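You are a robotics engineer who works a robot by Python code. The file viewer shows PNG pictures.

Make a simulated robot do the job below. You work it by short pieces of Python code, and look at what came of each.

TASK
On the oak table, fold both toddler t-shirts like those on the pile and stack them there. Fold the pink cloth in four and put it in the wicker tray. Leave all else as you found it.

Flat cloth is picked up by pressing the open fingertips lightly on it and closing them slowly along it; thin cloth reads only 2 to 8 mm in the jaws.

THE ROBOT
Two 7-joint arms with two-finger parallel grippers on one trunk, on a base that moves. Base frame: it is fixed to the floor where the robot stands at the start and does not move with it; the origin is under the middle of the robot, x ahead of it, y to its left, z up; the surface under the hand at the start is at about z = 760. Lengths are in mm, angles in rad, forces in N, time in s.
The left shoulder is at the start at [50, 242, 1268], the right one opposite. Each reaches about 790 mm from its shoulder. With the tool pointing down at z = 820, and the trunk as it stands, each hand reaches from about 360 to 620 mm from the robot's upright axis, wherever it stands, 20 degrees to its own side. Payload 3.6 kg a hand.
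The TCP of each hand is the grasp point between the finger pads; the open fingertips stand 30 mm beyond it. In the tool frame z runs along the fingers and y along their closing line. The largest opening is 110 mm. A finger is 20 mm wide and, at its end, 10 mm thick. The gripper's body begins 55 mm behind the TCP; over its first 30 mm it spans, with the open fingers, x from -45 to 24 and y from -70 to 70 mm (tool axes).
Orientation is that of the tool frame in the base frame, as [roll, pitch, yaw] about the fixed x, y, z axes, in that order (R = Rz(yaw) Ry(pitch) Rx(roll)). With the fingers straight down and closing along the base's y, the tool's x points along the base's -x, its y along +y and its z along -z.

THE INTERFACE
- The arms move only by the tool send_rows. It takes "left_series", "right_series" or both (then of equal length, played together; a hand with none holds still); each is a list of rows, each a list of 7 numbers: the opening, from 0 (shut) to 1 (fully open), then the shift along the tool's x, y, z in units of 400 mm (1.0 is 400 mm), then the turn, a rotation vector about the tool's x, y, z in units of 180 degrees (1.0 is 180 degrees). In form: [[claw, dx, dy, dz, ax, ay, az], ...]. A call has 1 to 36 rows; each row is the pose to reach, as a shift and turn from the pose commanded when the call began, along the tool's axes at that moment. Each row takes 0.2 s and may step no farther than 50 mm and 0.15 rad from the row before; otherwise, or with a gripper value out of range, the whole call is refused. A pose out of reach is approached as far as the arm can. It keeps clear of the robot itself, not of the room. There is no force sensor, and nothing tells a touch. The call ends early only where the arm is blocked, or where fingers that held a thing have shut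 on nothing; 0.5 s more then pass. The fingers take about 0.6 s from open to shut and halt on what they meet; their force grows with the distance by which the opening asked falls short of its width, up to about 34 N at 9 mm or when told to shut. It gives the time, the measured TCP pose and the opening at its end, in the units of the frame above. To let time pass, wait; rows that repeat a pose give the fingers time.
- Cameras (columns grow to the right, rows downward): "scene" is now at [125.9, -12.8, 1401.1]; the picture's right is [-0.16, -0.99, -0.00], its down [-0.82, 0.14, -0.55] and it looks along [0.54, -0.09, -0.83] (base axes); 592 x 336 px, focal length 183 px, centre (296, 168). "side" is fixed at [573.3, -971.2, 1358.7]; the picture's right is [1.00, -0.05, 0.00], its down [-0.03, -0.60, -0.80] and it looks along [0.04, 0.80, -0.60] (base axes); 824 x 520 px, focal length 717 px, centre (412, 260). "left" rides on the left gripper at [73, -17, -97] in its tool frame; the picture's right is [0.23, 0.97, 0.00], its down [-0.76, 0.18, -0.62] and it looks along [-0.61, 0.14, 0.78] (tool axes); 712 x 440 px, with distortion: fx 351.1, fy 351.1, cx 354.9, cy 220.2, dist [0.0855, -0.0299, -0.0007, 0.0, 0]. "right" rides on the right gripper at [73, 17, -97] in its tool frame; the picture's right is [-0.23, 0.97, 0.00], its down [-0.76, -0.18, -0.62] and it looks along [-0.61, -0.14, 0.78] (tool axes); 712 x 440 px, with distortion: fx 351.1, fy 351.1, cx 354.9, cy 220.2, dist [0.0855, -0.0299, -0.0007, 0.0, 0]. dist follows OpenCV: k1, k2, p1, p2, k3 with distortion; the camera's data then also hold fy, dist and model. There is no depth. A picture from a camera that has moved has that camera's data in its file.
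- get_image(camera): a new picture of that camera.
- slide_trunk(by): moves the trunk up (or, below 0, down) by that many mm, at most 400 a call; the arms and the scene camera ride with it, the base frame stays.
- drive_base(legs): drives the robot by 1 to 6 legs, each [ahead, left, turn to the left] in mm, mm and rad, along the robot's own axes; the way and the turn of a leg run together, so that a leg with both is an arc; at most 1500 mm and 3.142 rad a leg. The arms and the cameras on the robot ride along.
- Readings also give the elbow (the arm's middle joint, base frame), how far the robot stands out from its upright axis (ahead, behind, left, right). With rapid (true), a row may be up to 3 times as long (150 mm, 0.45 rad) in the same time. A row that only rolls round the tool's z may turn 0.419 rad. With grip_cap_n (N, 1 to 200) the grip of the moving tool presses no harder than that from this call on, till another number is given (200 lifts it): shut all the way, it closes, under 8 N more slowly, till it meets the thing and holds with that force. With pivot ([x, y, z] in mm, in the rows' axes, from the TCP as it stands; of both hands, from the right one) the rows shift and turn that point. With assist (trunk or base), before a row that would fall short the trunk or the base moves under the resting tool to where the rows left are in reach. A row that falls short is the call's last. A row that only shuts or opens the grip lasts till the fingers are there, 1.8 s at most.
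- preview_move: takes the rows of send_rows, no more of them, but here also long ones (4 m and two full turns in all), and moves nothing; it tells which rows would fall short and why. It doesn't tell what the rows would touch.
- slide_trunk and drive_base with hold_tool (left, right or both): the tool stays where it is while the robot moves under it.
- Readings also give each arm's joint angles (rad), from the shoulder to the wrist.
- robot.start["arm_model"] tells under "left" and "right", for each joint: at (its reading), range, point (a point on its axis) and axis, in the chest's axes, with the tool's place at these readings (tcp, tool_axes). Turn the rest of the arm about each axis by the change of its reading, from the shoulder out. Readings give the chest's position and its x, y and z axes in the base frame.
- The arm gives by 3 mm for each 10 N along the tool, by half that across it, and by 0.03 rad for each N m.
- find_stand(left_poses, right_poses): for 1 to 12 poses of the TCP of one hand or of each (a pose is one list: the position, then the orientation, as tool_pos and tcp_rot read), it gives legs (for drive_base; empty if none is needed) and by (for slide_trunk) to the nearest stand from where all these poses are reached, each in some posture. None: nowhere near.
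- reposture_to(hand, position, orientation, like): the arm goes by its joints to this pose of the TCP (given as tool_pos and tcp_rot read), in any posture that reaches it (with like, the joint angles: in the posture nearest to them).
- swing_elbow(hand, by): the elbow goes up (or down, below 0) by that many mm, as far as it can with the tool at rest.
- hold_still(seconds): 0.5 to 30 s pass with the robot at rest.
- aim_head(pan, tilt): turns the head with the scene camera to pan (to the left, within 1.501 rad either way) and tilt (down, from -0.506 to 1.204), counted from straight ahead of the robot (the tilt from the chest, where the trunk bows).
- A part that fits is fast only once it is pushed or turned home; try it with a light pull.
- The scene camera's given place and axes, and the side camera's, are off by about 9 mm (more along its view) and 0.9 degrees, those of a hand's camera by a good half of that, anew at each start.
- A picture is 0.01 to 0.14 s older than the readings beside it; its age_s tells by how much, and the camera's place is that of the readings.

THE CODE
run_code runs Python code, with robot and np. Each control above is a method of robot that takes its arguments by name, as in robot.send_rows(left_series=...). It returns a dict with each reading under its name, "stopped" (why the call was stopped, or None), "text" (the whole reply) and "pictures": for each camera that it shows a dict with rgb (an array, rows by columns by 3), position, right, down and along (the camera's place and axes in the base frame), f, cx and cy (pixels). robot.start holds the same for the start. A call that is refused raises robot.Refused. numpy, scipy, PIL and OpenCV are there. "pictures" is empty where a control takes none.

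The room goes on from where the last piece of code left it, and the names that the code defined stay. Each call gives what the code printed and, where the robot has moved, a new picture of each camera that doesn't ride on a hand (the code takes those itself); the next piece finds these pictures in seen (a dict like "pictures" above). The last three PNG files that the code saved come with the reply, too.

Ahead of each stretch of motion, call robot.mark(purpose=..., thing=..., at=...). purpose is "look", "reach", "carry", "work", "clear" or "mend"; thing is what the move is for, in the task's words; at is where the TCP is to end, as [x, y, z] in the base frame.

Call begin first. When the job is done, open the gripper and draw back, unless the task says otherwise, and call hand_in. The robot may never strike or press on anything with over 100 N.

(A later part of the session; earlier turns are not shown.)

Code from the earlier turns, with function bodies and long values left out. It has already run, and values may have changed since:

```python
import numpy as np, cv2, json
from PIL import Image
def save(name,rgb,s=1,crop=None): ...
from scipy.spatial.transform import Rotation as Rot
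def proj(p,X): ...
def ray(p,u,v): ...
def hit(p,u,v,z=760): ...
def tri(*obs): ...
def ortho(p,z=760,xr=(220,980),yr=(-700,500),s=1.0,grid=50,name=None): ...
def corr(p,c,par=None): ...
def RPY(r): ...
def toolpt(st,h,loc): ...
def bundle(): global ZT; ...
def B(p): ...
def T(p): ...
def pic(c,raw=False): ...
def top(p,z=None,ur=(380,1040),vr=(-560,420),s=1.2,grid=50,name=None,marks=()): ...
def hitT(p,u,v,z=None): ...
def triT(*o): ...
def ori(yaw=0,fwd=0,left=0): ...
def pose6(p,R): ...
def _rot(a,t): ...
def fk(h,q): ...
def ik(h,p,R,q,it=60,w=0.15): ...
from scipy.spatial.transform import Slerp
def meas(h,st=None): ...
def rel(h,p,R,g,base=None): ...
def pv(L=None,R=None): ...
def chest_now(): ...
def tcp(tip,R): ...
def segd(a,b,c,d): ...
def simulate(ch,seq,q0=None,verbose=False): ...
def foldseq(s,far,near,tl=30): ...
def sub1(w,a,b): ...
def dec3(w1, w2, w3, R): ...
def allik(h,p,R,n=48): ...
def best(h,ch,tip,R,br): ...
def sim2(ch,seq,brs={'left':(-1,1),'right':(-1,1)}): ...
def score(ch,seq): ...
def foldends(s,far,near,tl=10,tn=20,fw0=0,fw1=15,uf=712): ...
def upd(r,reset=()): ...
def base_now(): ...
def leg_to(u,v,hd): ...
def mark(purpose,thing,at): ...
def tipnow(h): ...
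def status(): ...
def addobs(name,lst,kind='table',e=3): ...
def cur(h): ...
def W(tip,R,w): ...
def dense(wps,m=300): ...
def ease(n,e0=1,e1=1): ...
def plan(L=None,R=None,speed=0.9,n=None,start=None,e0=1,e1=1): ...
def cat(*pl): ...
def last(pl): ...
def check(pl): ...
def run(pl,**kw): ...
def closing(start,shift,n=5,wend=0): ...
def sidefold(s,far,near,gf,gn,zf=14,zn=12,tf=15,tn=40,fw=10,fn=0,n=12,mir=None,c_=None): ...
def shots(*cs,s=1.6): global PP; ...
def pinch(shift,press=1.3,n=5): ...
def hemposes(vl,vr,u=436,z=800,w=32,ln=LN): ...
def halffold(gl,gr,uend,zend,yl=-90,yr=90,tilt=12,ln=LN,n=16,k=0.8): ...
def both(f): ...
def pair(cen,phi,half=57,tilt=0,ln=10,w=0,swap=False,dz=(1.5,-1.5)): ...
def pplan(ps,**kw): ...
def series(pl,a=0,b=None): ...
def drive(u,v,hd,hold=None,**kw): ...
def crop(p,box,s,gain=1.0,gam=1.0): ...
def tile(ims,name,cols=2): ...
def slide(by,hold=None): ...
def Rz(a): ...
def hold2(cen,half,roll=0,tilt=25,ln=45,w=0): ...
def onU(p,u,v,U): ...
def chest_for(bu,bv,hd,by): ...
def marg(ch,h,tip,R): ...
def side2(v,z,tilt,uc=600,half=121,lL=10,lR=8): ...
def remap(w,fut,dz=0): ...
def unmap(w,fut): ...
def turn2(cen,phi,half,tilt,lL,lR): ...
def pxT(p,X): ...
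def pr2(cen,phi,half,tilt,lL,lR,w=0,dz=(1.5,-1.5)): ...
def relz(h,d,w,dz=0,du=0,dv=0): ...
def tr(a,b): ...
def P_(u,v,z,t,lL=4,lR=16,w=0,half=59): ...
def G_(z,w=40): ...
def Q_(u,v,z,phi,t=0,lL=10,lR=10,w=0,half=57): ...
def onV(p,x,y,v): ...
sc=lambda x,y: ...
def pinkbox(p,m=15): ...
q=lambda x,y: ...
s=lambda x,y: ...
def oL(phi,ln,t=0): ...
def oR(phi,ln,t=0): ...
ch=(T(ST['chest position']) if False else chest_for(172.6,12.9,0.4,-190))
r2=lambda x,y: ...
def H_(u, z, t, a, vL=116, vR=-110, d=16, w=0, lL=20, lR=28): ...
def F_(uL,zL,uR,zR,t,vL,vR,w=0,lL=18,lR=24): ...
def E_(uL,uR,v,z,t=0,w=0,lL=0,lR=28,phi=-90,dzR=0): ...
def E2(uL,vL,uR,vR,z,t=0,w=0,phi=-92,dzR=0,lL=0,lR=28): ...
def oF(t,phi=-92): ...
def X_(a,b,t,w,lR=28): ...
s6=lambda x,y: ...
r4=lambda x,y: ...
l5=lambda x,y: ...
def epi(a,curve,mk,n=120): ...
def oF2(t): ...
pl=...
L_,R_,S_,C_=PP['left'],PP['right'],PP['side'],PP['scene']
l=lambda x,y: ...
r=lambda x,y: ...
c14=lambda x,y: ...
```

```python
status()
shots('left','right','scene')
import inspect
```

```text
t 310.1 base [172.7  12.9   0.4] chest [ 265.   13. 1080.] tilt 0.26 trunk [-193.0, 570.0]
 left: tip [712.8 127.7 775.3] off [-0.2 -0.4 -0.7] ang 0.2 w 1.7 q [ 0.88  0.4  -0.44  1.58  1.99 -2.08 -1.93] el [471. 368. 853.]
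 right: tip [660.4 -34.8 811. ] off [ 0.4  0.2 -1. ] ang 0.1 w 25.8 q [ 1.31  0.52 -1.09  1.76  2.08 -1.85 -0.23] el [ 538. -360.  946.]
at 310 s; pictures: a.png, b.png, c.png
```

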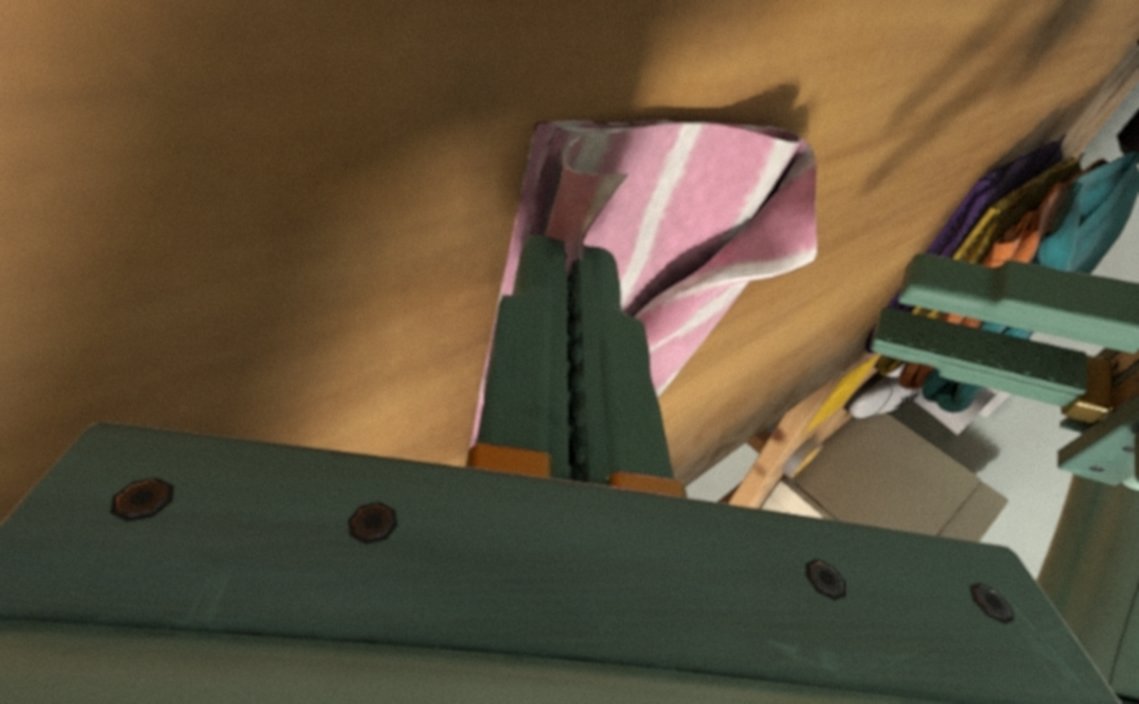

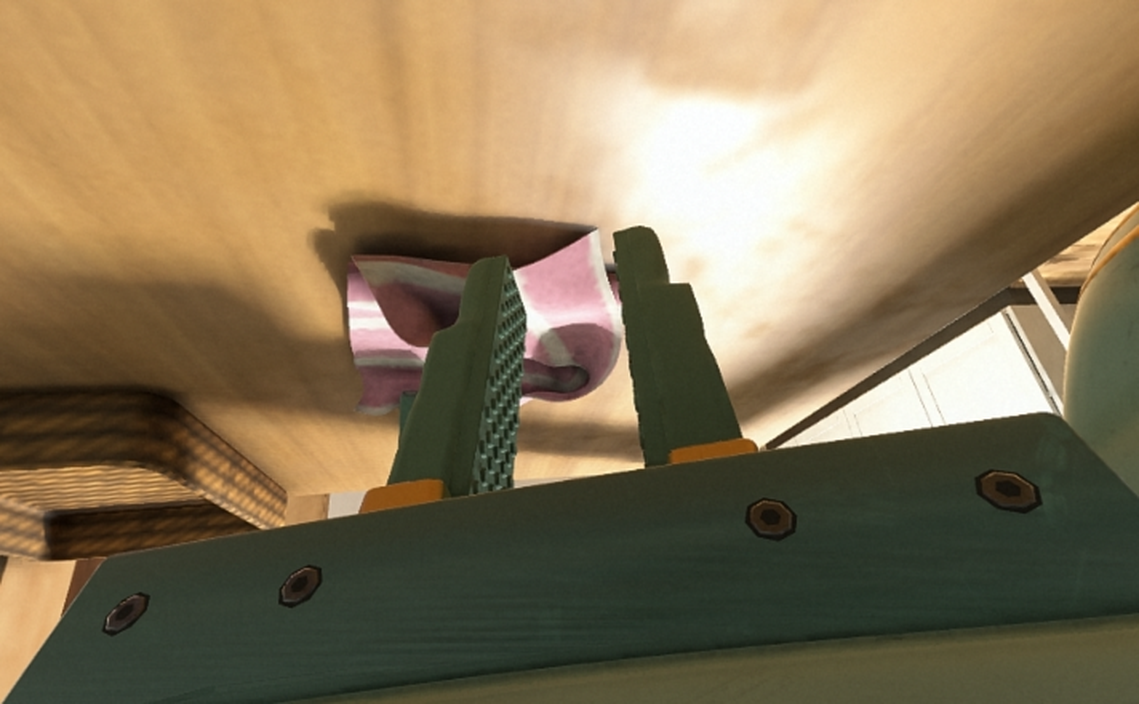

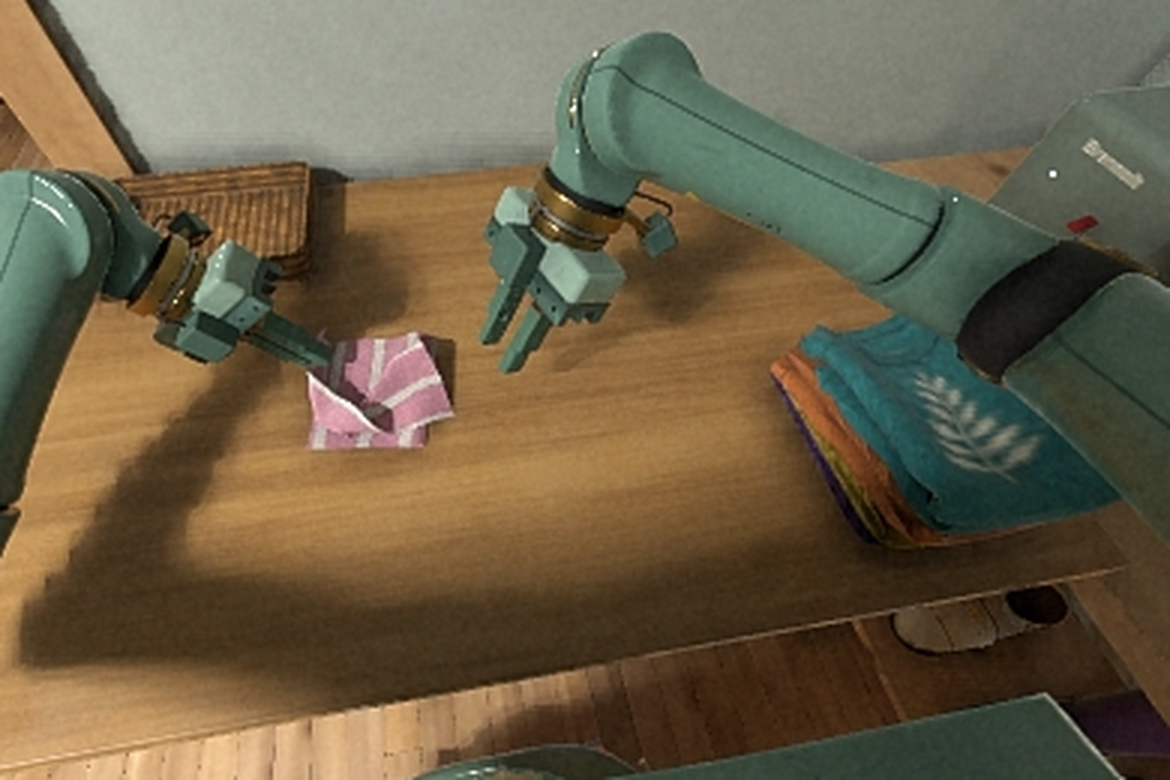

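```python
def pc(p,X,half):
    c=proj(p,B(X)); x,y=float(c[0]),float(c[1]); return (int(x-half),int(y-half*0.75),int(x+half),int(y+half*0.75))
X0=[670,60,770]
bx={c:pc(PP[c],X0,h) for c,h in (('side',60),('scene',40),('left',130),('right',130))}
print(bx)
ims=[crop(PP[c],bx[c],760/(bx[c][2]-bx[c][0]),1.2) for c in bx]
tile(ims,'a.png')
```

```text
{'side': (380, 181, 500, 271), 'scene': (220, 140, 300, 200), 'left': (292, 97, 552, 292), 'right': (186, 99, 446, 294)}
at 310 s; pictures: a.png
```

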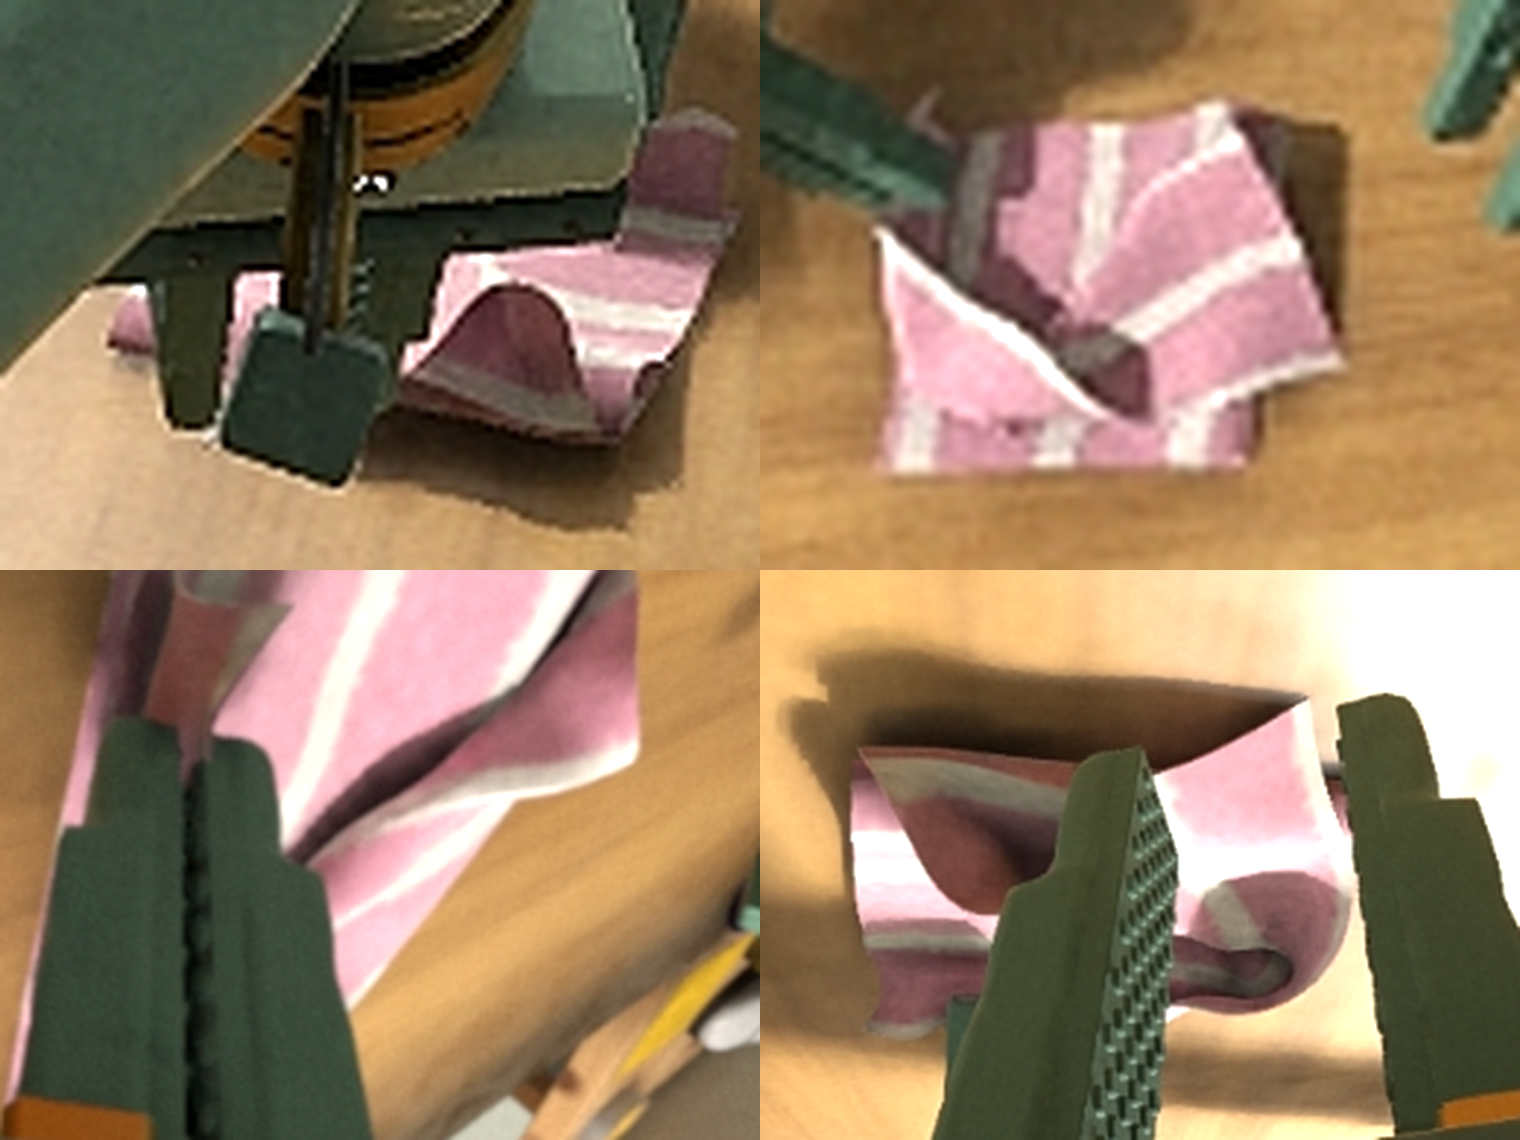

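```python
def px(c,x,y):
    i=list(bx).index(c); ox=760*(i%2); oy=570*(i//2); s=760/(bx[c][2]-bx[c][0])
    return (PP[c],bx[c][0]+(x-ox)/s,bx[c][1]+(y-oy)/s)
print('outer corner',triT(px('scene',1345,365),px('left',637,755),px('right',1308,697)))
print('outer corner LR',triT(px('left',637,755),px('right',1308,697)))
print('right only z759',hitT(*px('right',1308,697),759),hitT(*px('right',1308,697),763))
for z in (760,780,800,820,840): print(z,hitT(*px('scene',878,230),z).round(), hitT(*px('scene',1135,418),z).round())
print('flap far pt',triT(px('side',622,442),px('right',860,748)))
print('flap far pt2',triT(px('side',622,442),px('right',860,748),px('scene',1240,135)))
for z in (759,770,780): print(z,hitT(*px('right',1160,775),z).round(),hitT(*px('right',1320,790),z).round(),hitT(*px('right',1345,890),z).round())
print(T(PP['right']['position']),T(PP['left']['position']))
```

```text
outer corner (array([651.9,  -8.8, 773.1]), array([20.9, 26.5,  9. ]))
outer corner LR (array([659.4, -27.7, 782.3]), array([13.4, 13.4]))
right only z759 [636.83425875  13.37987007 759.        ] [638.37902061   8.42249295 763.        ]
760 [713. 144. 760.] [633.  67. 760.]
780 [698. 137. 780.] [621.  64. 780.]
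800 [683. 131. 800.] [610.  61. 800.]
820 [668. 125. 820.] [598.  58. 820.]
840 [653. 118. 840.] [587.  55. 840.]
flap far pt (array([729.2,  32.6, 756.9]), array([1.9, 1.9]))
flap far pt2 (array([729.4,  27.9, 761. ]), array([2.4, 2. , 1.5]))
759 [666.  42. 759.] [627.  48. 759.] [608. 100. 759.]
770 [668.  26. 770.] [632.  32. 770.] [614.  79. 770.]
780 [670.  12. 780.] [636.  17. 780.] [620.  60. 780.]
[ 689.21904061 -154.73090826  894.64493826] [796.95434208 214.39056582 862.94920327]
at 310 s; pictures: none, as the robot has not moved
```

```python
print('outer corner',triT(px('scene',1345,365),px('right',1308,697)))
print('stripe end',triT(px('scene',1298,243),px('left',637,755)), triT(px('scene',1298,243),px('left',637,755),px('side',395,378)))
print('side tri',triT(px('left',637,755),px('side',395,378)))
# finger tips of R in its own picture
def fing(t,R,w):
    out=[]
    for sg in (1,-1):
        out.append([t+R@np.array([x,sg*(w/2+y),0]) for x,y in ((-10,0),(10,0),(10,10),(-10,10))])
    return np.array(out)
t,R,w=cur('right'); print(fing(t,R,w).round())
im=top(PP['right'],z=762,ur=(590,760),vr=(-40,160),s=4.5,grid=20)
im2=top(PP['scene'],z=762,ur=(590,760),vr=(-40,160),s=4.5,grid=20)
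tile([im,im2],'a.png')
```

```text
outer corner (array([638.6,   4.8, 765. ]), array([1., 1.]))
stripe end (array([680.9,   8.3, 782.4]), array([9.5, 9.5])) (array([680.9,   8.2, 782.4]), array([9.5, 9.5, 0.1]))
side tri (array([683.8,   0.1, 786.7]), array([2.2, 2.2]))
[[[644. -31. 816.]
  [651. -48. 808.]
  [641. -52. 808.]
  [635. -35. 816.]]

 [[669. -22. 816.]
  [676. -39. 808.]
  [685. -35. 808.]
  [679. -18. 816.]]]
at 310 s; pictures: a.png
```

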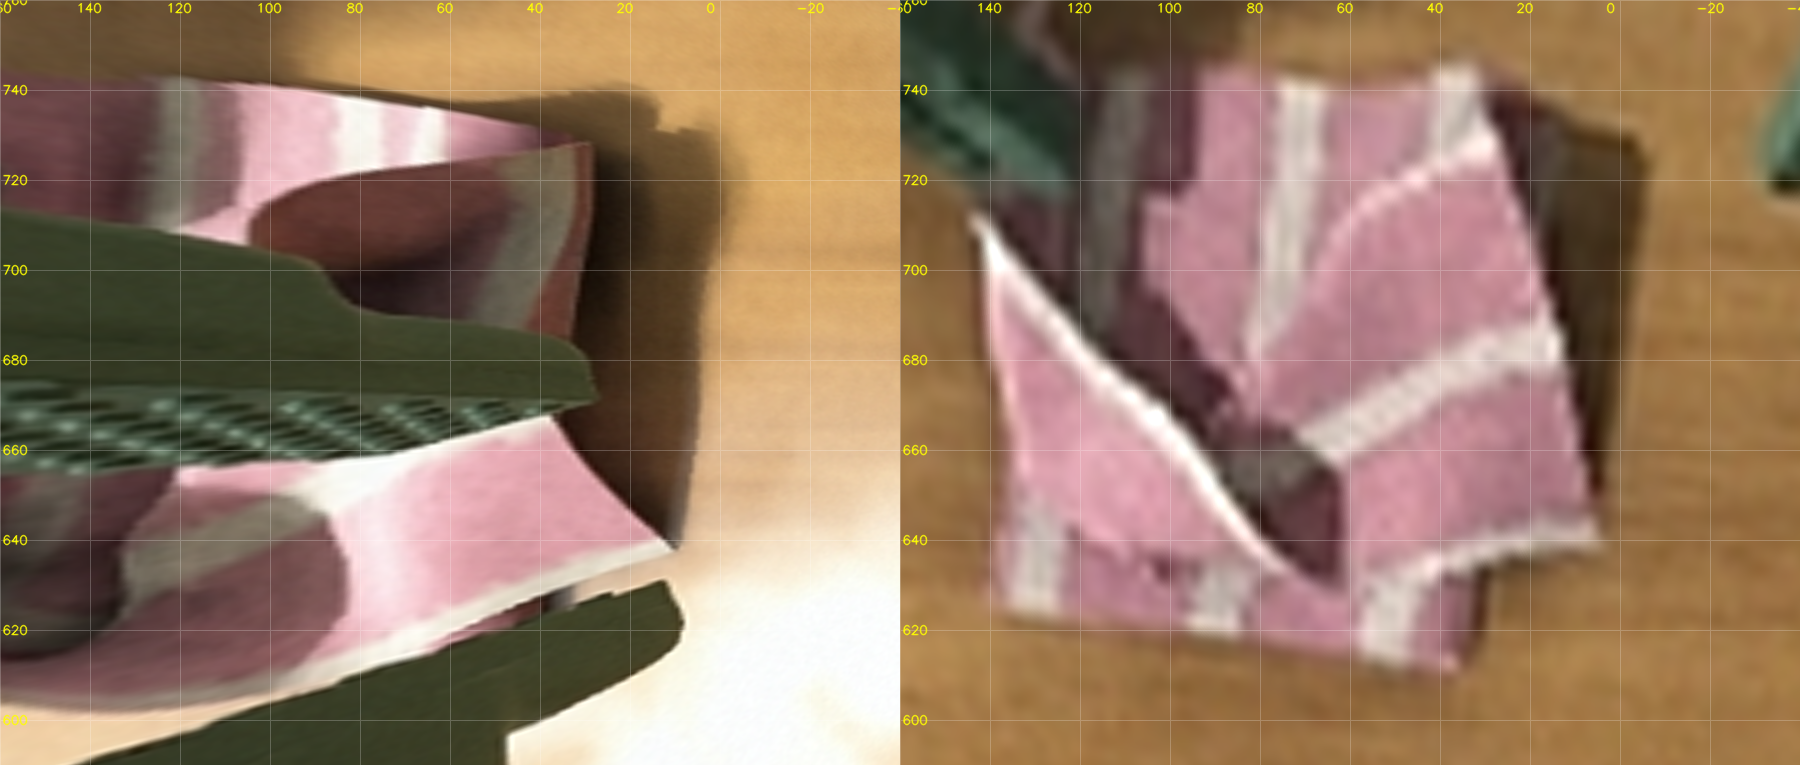

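```python
RR=oR(14,20)
pl=plan(R=[W((652,10,795),oR(16,22),27),W((652,22,774),RR,27),W((652,23.5,760),RR,27)],speed=0.35)
# preview the whole carry too
def oC(yaw,fw,lf): return ori(yaw,fw,lf)
print(np.round(RR,2)); 
for fw,lf in ((10,-24),(0,-24),(10,-10),(10,0),(15,10)):
    Rf=ori(173,fw,lf); print(fw,lf,marg(ch,'right',(730,106,777),Rf))
if check(pl):
    mark('mend','pink cloth outer corner',(652,23.5,760)); run(pl)
status(); shots('right','left','scene')
```

```text
[[ 0.23 -0.97 -0.08]
 [-0.91 -0.24  0.33]
 [-0.34  0.   -0.94]]
10 -24 -0.7
0 -24 -0.9
10 -10 0.5
10 0 1.0
15 10 1.5
[7 rows] every row is in reach
t 311.9 base [172.7  12.9   0.4] chest [ 264.   13. 1080.] tilt 0.259 trunk [-193.0, 570.0]
 left: tip [712.2 127.8 775.2] off [-0.7 -0.3 -0.7] ang 0.4 w 1.7 q [ 0.88  0.4  -0.44  1.58  1.98 -2.08 -1.93] el [472. 368. 853.]
 right: tip [652.1  23.5 761. ] off [0.2 0.  1. ] ang 0.2 w 25.8 q [ 1.27  0.35 -1.2   1.71  1.82 -1.8  -0.02] el [ 548. -307.  923.]
at 312 s; pictures: scene, side, a.png, b.png, c.png
```

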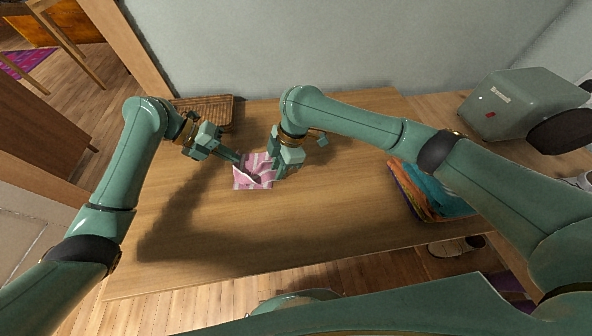

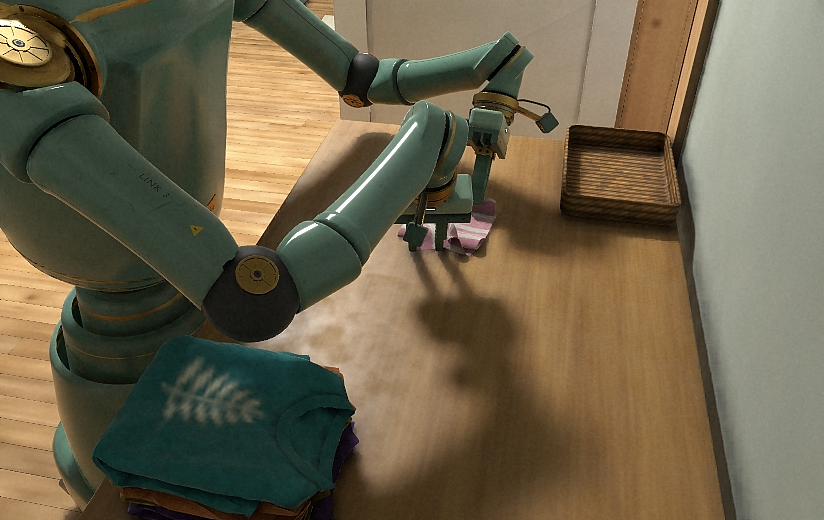

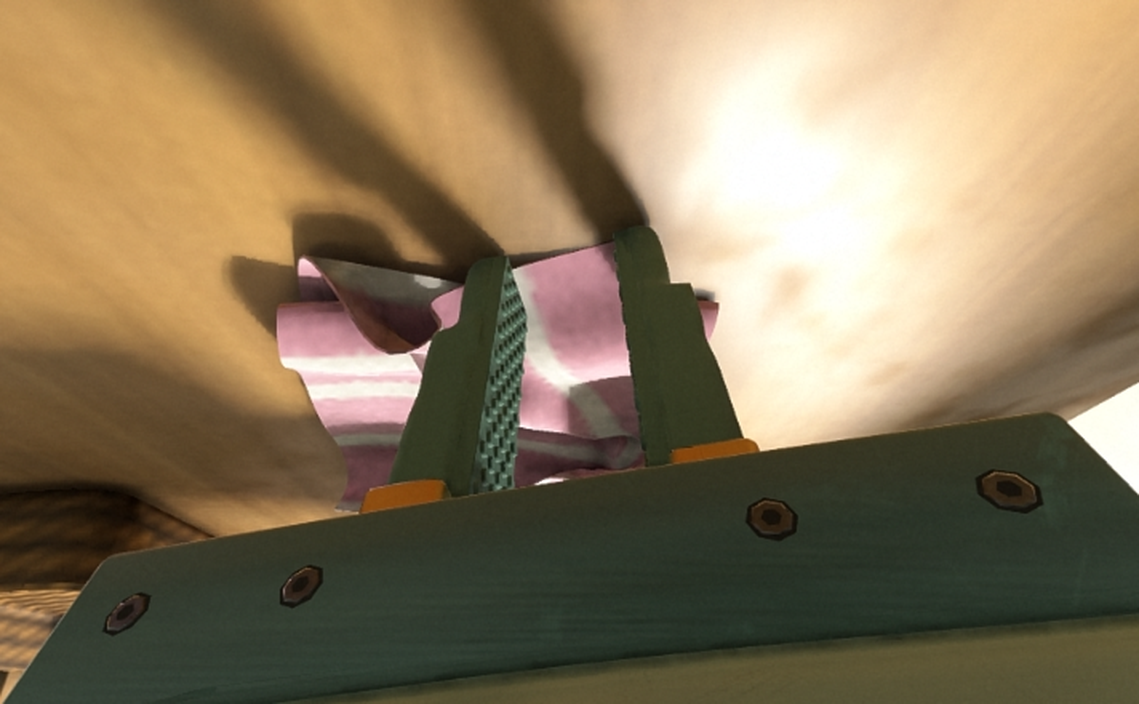

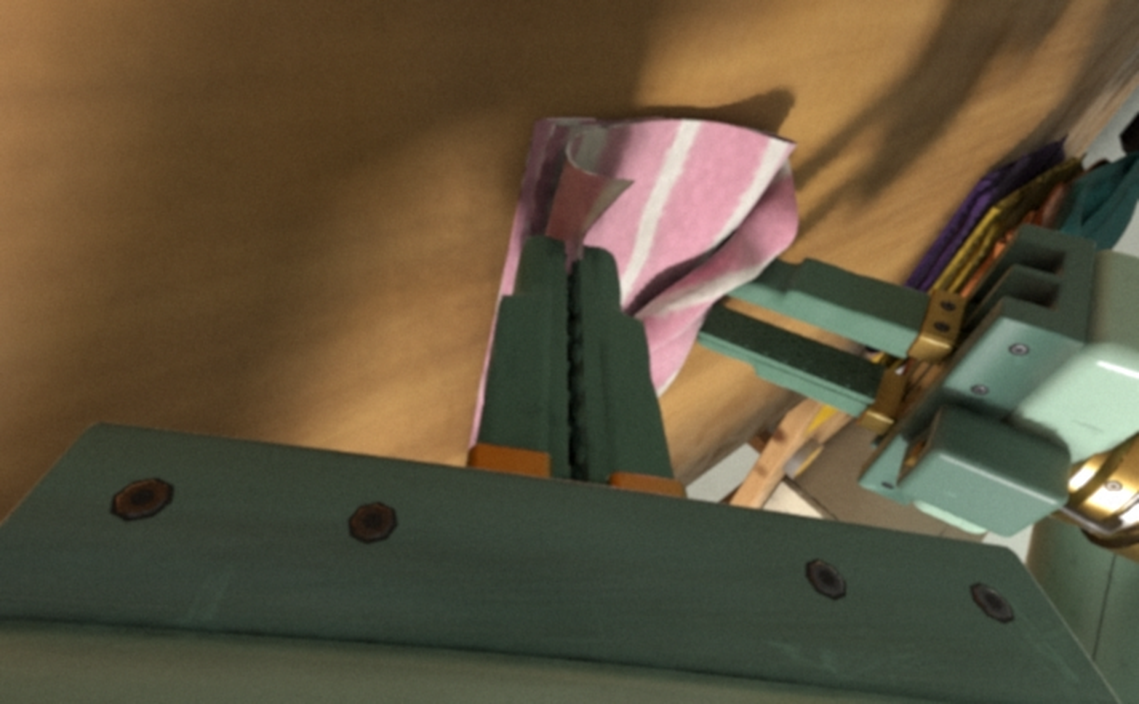

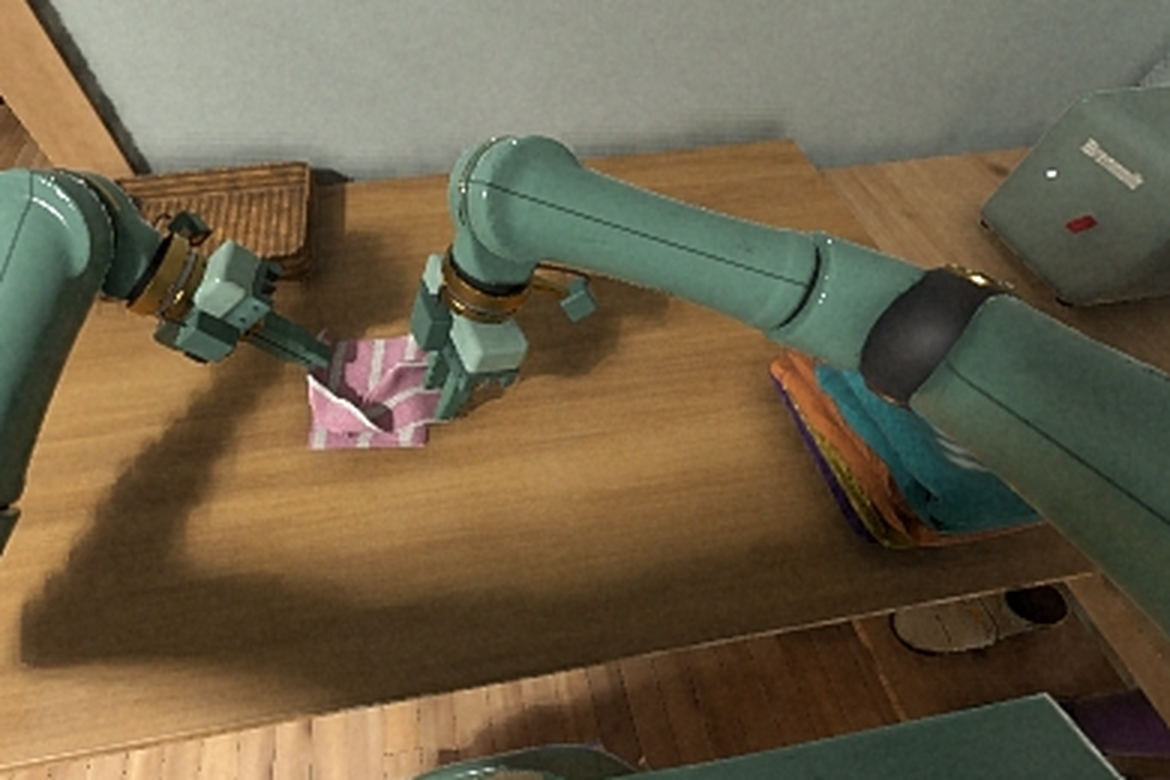

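```python
status(); shots('right')
tile([crop(PP['right'],(280,110,460,240),5,1.0),crop(PP['side'],(390,195,510,275),7.5,1.2)],'a.png')
t,R,w=cur('right'); print(fing(t,R,w).round())
print(hitT(PP['right'],612/1.6,242/1.6,760).round(),hitT(PP['right'],515/1.6,268/1.6,760).round())
```

```text
t 311.9 base [172.7  12.9   0.4] chest [ 264.   13. 1080.] tilt 0.259 trunk [-193.0, 570.0]
 left: tip [712.2 127.8 775.2] off [-0.7 -0.3 -0.7] ang 0.4 w 1.7 q [ 0.88  0.4  -0.44  1.58  1.98 -2.08 -1.93] el [472. 368. 853.]
 right: tip [652.1  23.5 761. ] off [0.2 0.  1. ] ang 0.2 w 25.8 q [ 1.27  0.35 -1.2   1.71  1.82 -1.8  -0.02] el [ 548. -307.  923.]
[[[637.  29. 763.]
  [641.  11. 757.]
  [631.   9. 757.]
  [627.  27. 763.]]

 [[663.  36. 763.]
  [667.  18. 757.]
  [677.  20. 757.]
  [673.  38. 763.]]]
[642.  16. 760.] [667.  24. 760.]
at 312 s; pictures: a.png
```

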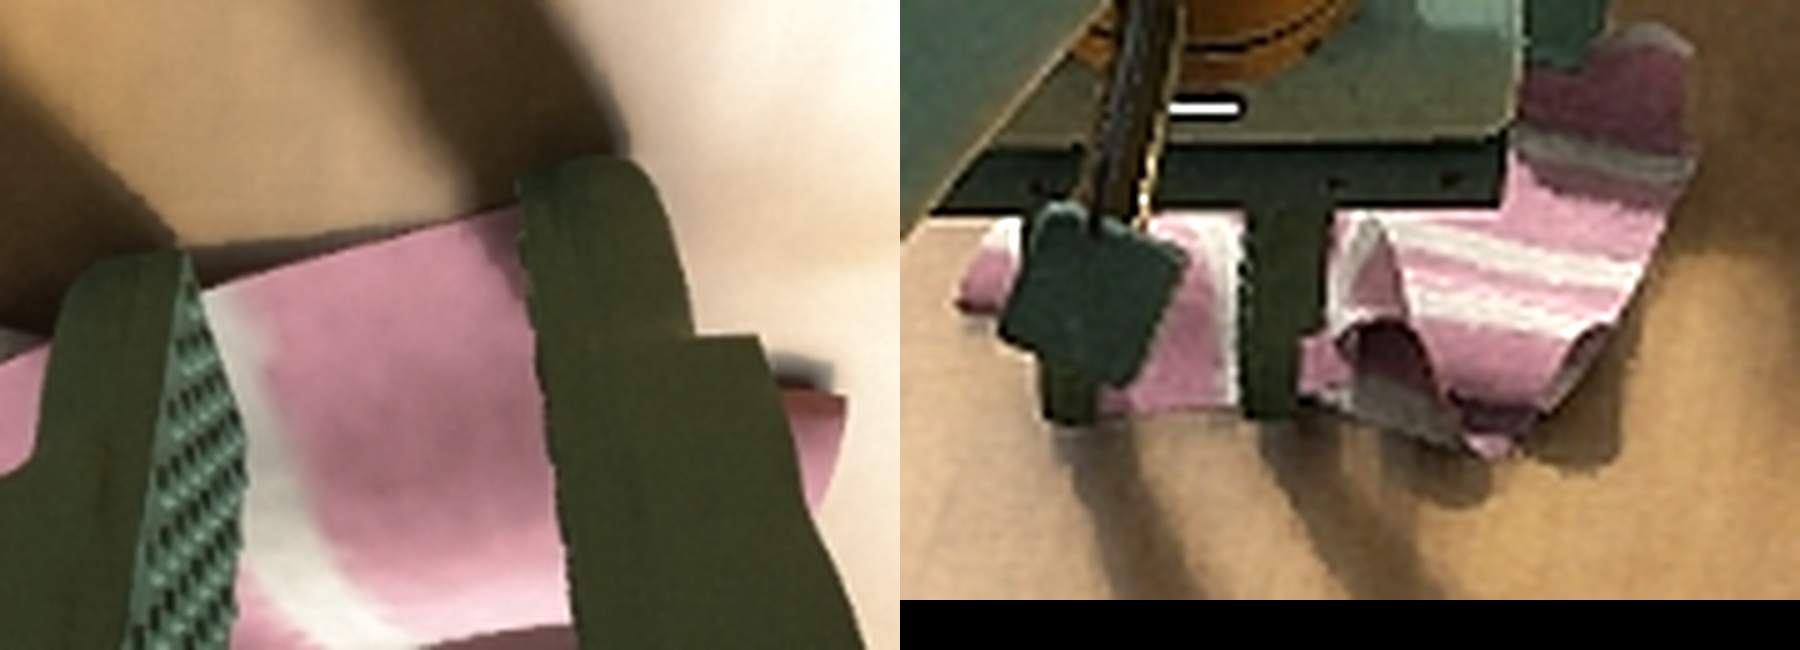

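```python
R2=oR(14,8,2)
p1=plan(R=[W((652,24,757.8),R2,27)],n=3)
s0=last(p1)['right']
p2=closing({'right':s0},{'right':(-5.8,-1.4,0)},n=5)
pl=cat(p1,p2)
if check(pl): run(pl)
status(); shots('right','left')
tile([crop(PP['right'],(260,100,480,250),4,1.0),crop(PP['side'],(390,195,510,275),7.5,1.2)],'c.png')
```

```text
[9 rows] every row is in reach
t 318.6 base [172.7  12.9   0.4] chest [ 264.   13. 1080.] tilt 0.259 trunk [-193.0, 570.0]
 left: tip [712.6 128.  775. ] off [-0.3 -0.1 -1. ] ang 0.3 w 1.7 q [ 0.88  0.4  -0.44  1.58  1.98 -2.08 -1.93] el [472. 368. 853.]
 right: tip [647.2  23.2 759.8] off [1.  0.6 2. ] ang 0.3 w 0.0 q [ 1.38  0.28 -1.34  1.73  1.8  -1.92  0.19] el [ 565. -285.  946.]
at 319 s; pictures: scene, side, a.png, b.png, c.png
```

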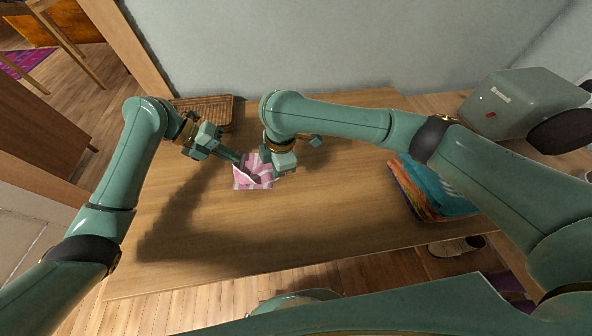

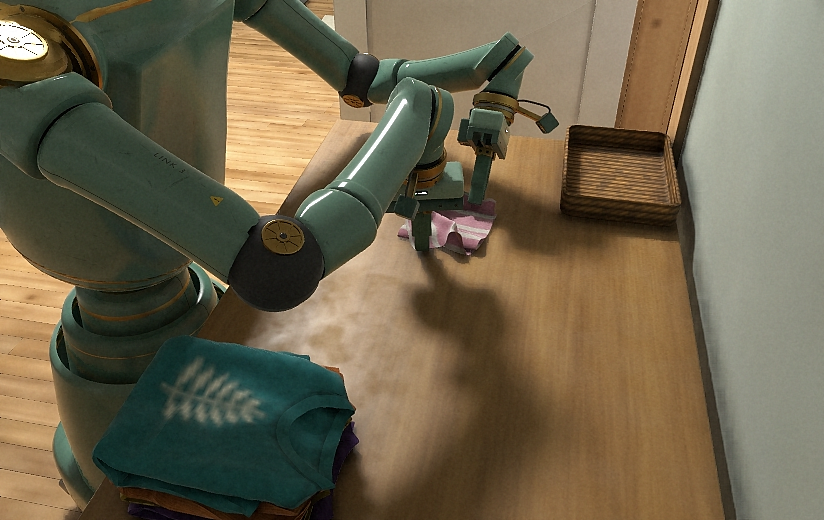

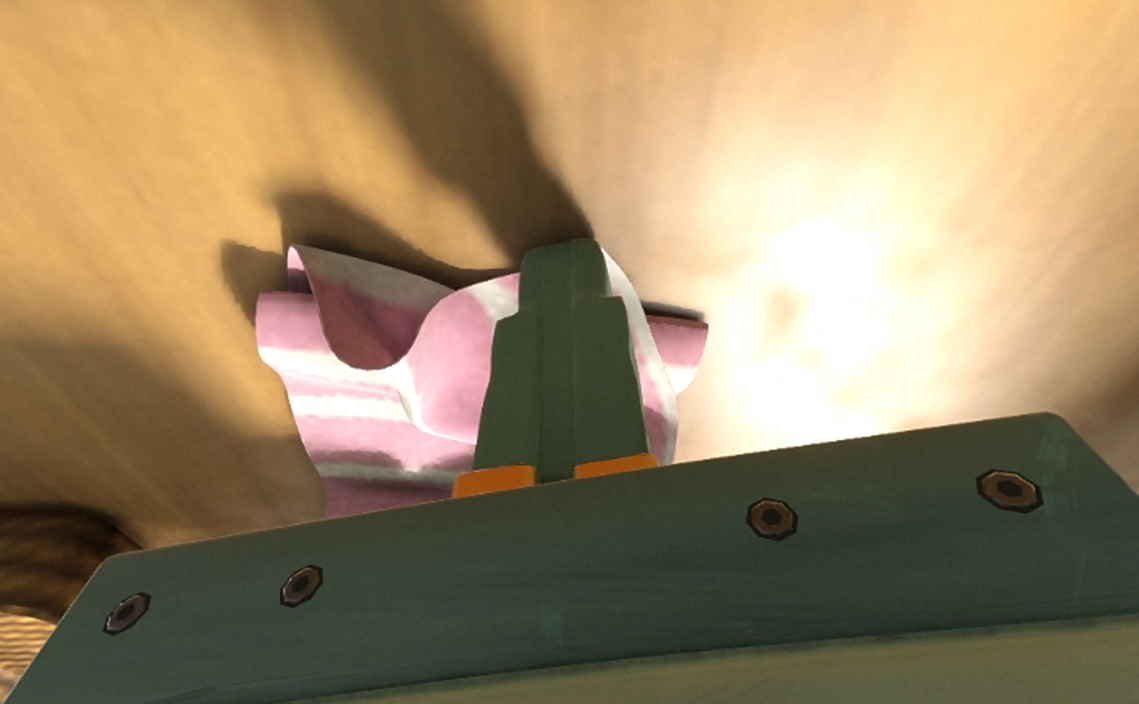

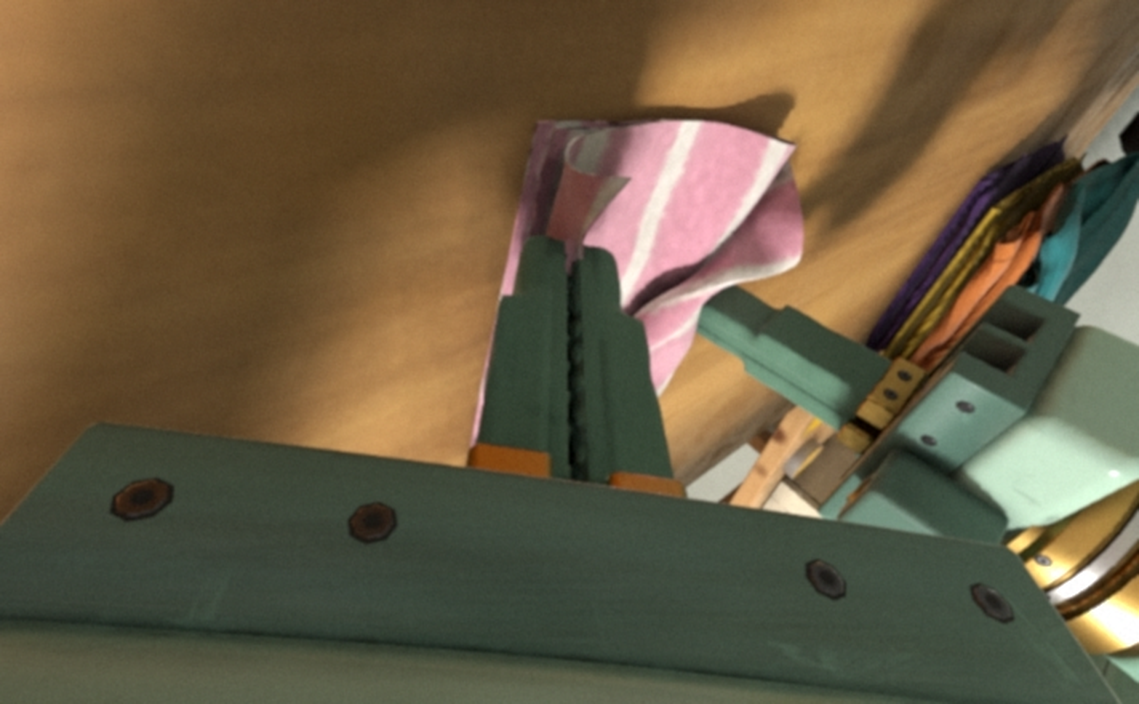

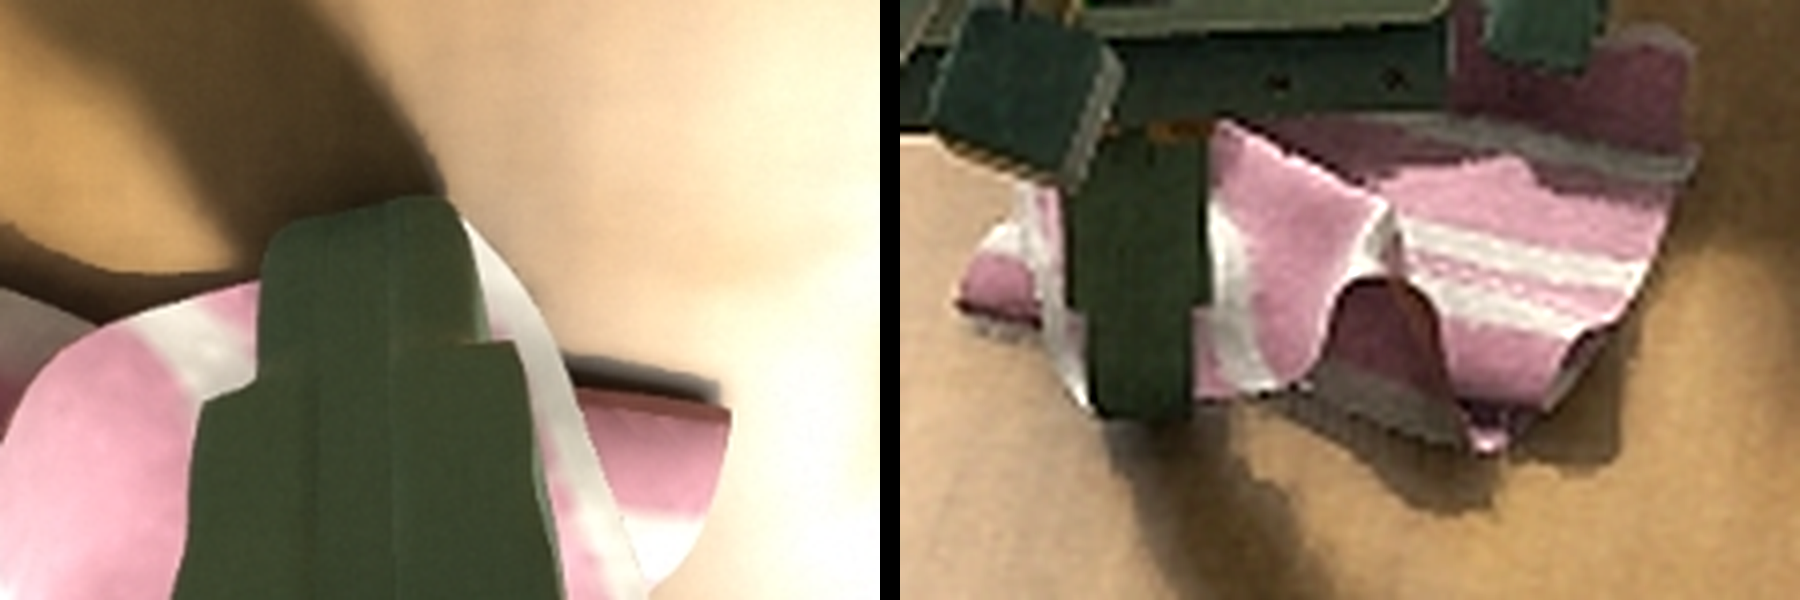

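```python
def oS(phi,ln,fw=0): return Rz(phi)@ori(180,fw,ln)    # R closing along v, camera far, fingers leaning to +v
def byO(P,R,w): return W(np.array(P,float)-w/2*R[:,1],R,w)   # pose from the outer (+y) finger's inner tip edge
RS=oS(12,38); print(np.round(RS,2))
pre=byO((668,-10,776),RS,40); print(pre[0].round(1))
mid=Slerp([0,1],Rot.from_matrix([oR(14,8,2),RS]))([0.1,0.6]).as_matrix()
pl=plan(R=[W((647,21,782),mid[0],4),W((654,2,806),mid[1],26),pre],speed=0.85)
for nm,t,R in (('pre',pre[0],RS),('fin',(724,108,775),Rz(-6.5)@ori(90,0,15)),('fin2',(726,108,775),Rz(-6.5)@ori(90,-15,25)),('fin3',(726,108,775),Rz(-6.5)@ori(90,-25,30))): print(nm,marg(ch,'right',t,R))
if check(pl):
    mark('mend','pink cloth outer corner',pre[0]); run(pl)
status(); shots('right','left','scene')
```

```text
[[ 0.98  0.16 -0.13]
 [ 0.21 -0.77  0.6 ]
 [-0.   -0.62 -0.79]]
[664.7   5.4 788.3]
pre 3.0
fin 1.4
fin2 1.4
fin3 0.6
[14 rows] every row is in reach
t 321.8 base [172.7  12.9   0.4] chest [ 265.   13. 1080.] tilt 0.259 trunk [-193.0, 570.0]
 left: tip [712.9 127.9 775.4] off [-0.  -0.2 -0.6] ang 0.3 w 1.7 q [ 0.88  0.4  -0.44  1.58  1.98 -2.08 -1.93] el [472. 367. 853.]
 right: tip [664.5   5.5 787.5] off [-0.1  0.1 -0.9] ang 0.3 w 40.1 q [ 1.06  0.43 -0.88  1.72  1.92 -1.74 -1.83] el [ 509. -336.  884.]
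at 322 s; pictures: scene, side, a.png, b.png, c.png
```

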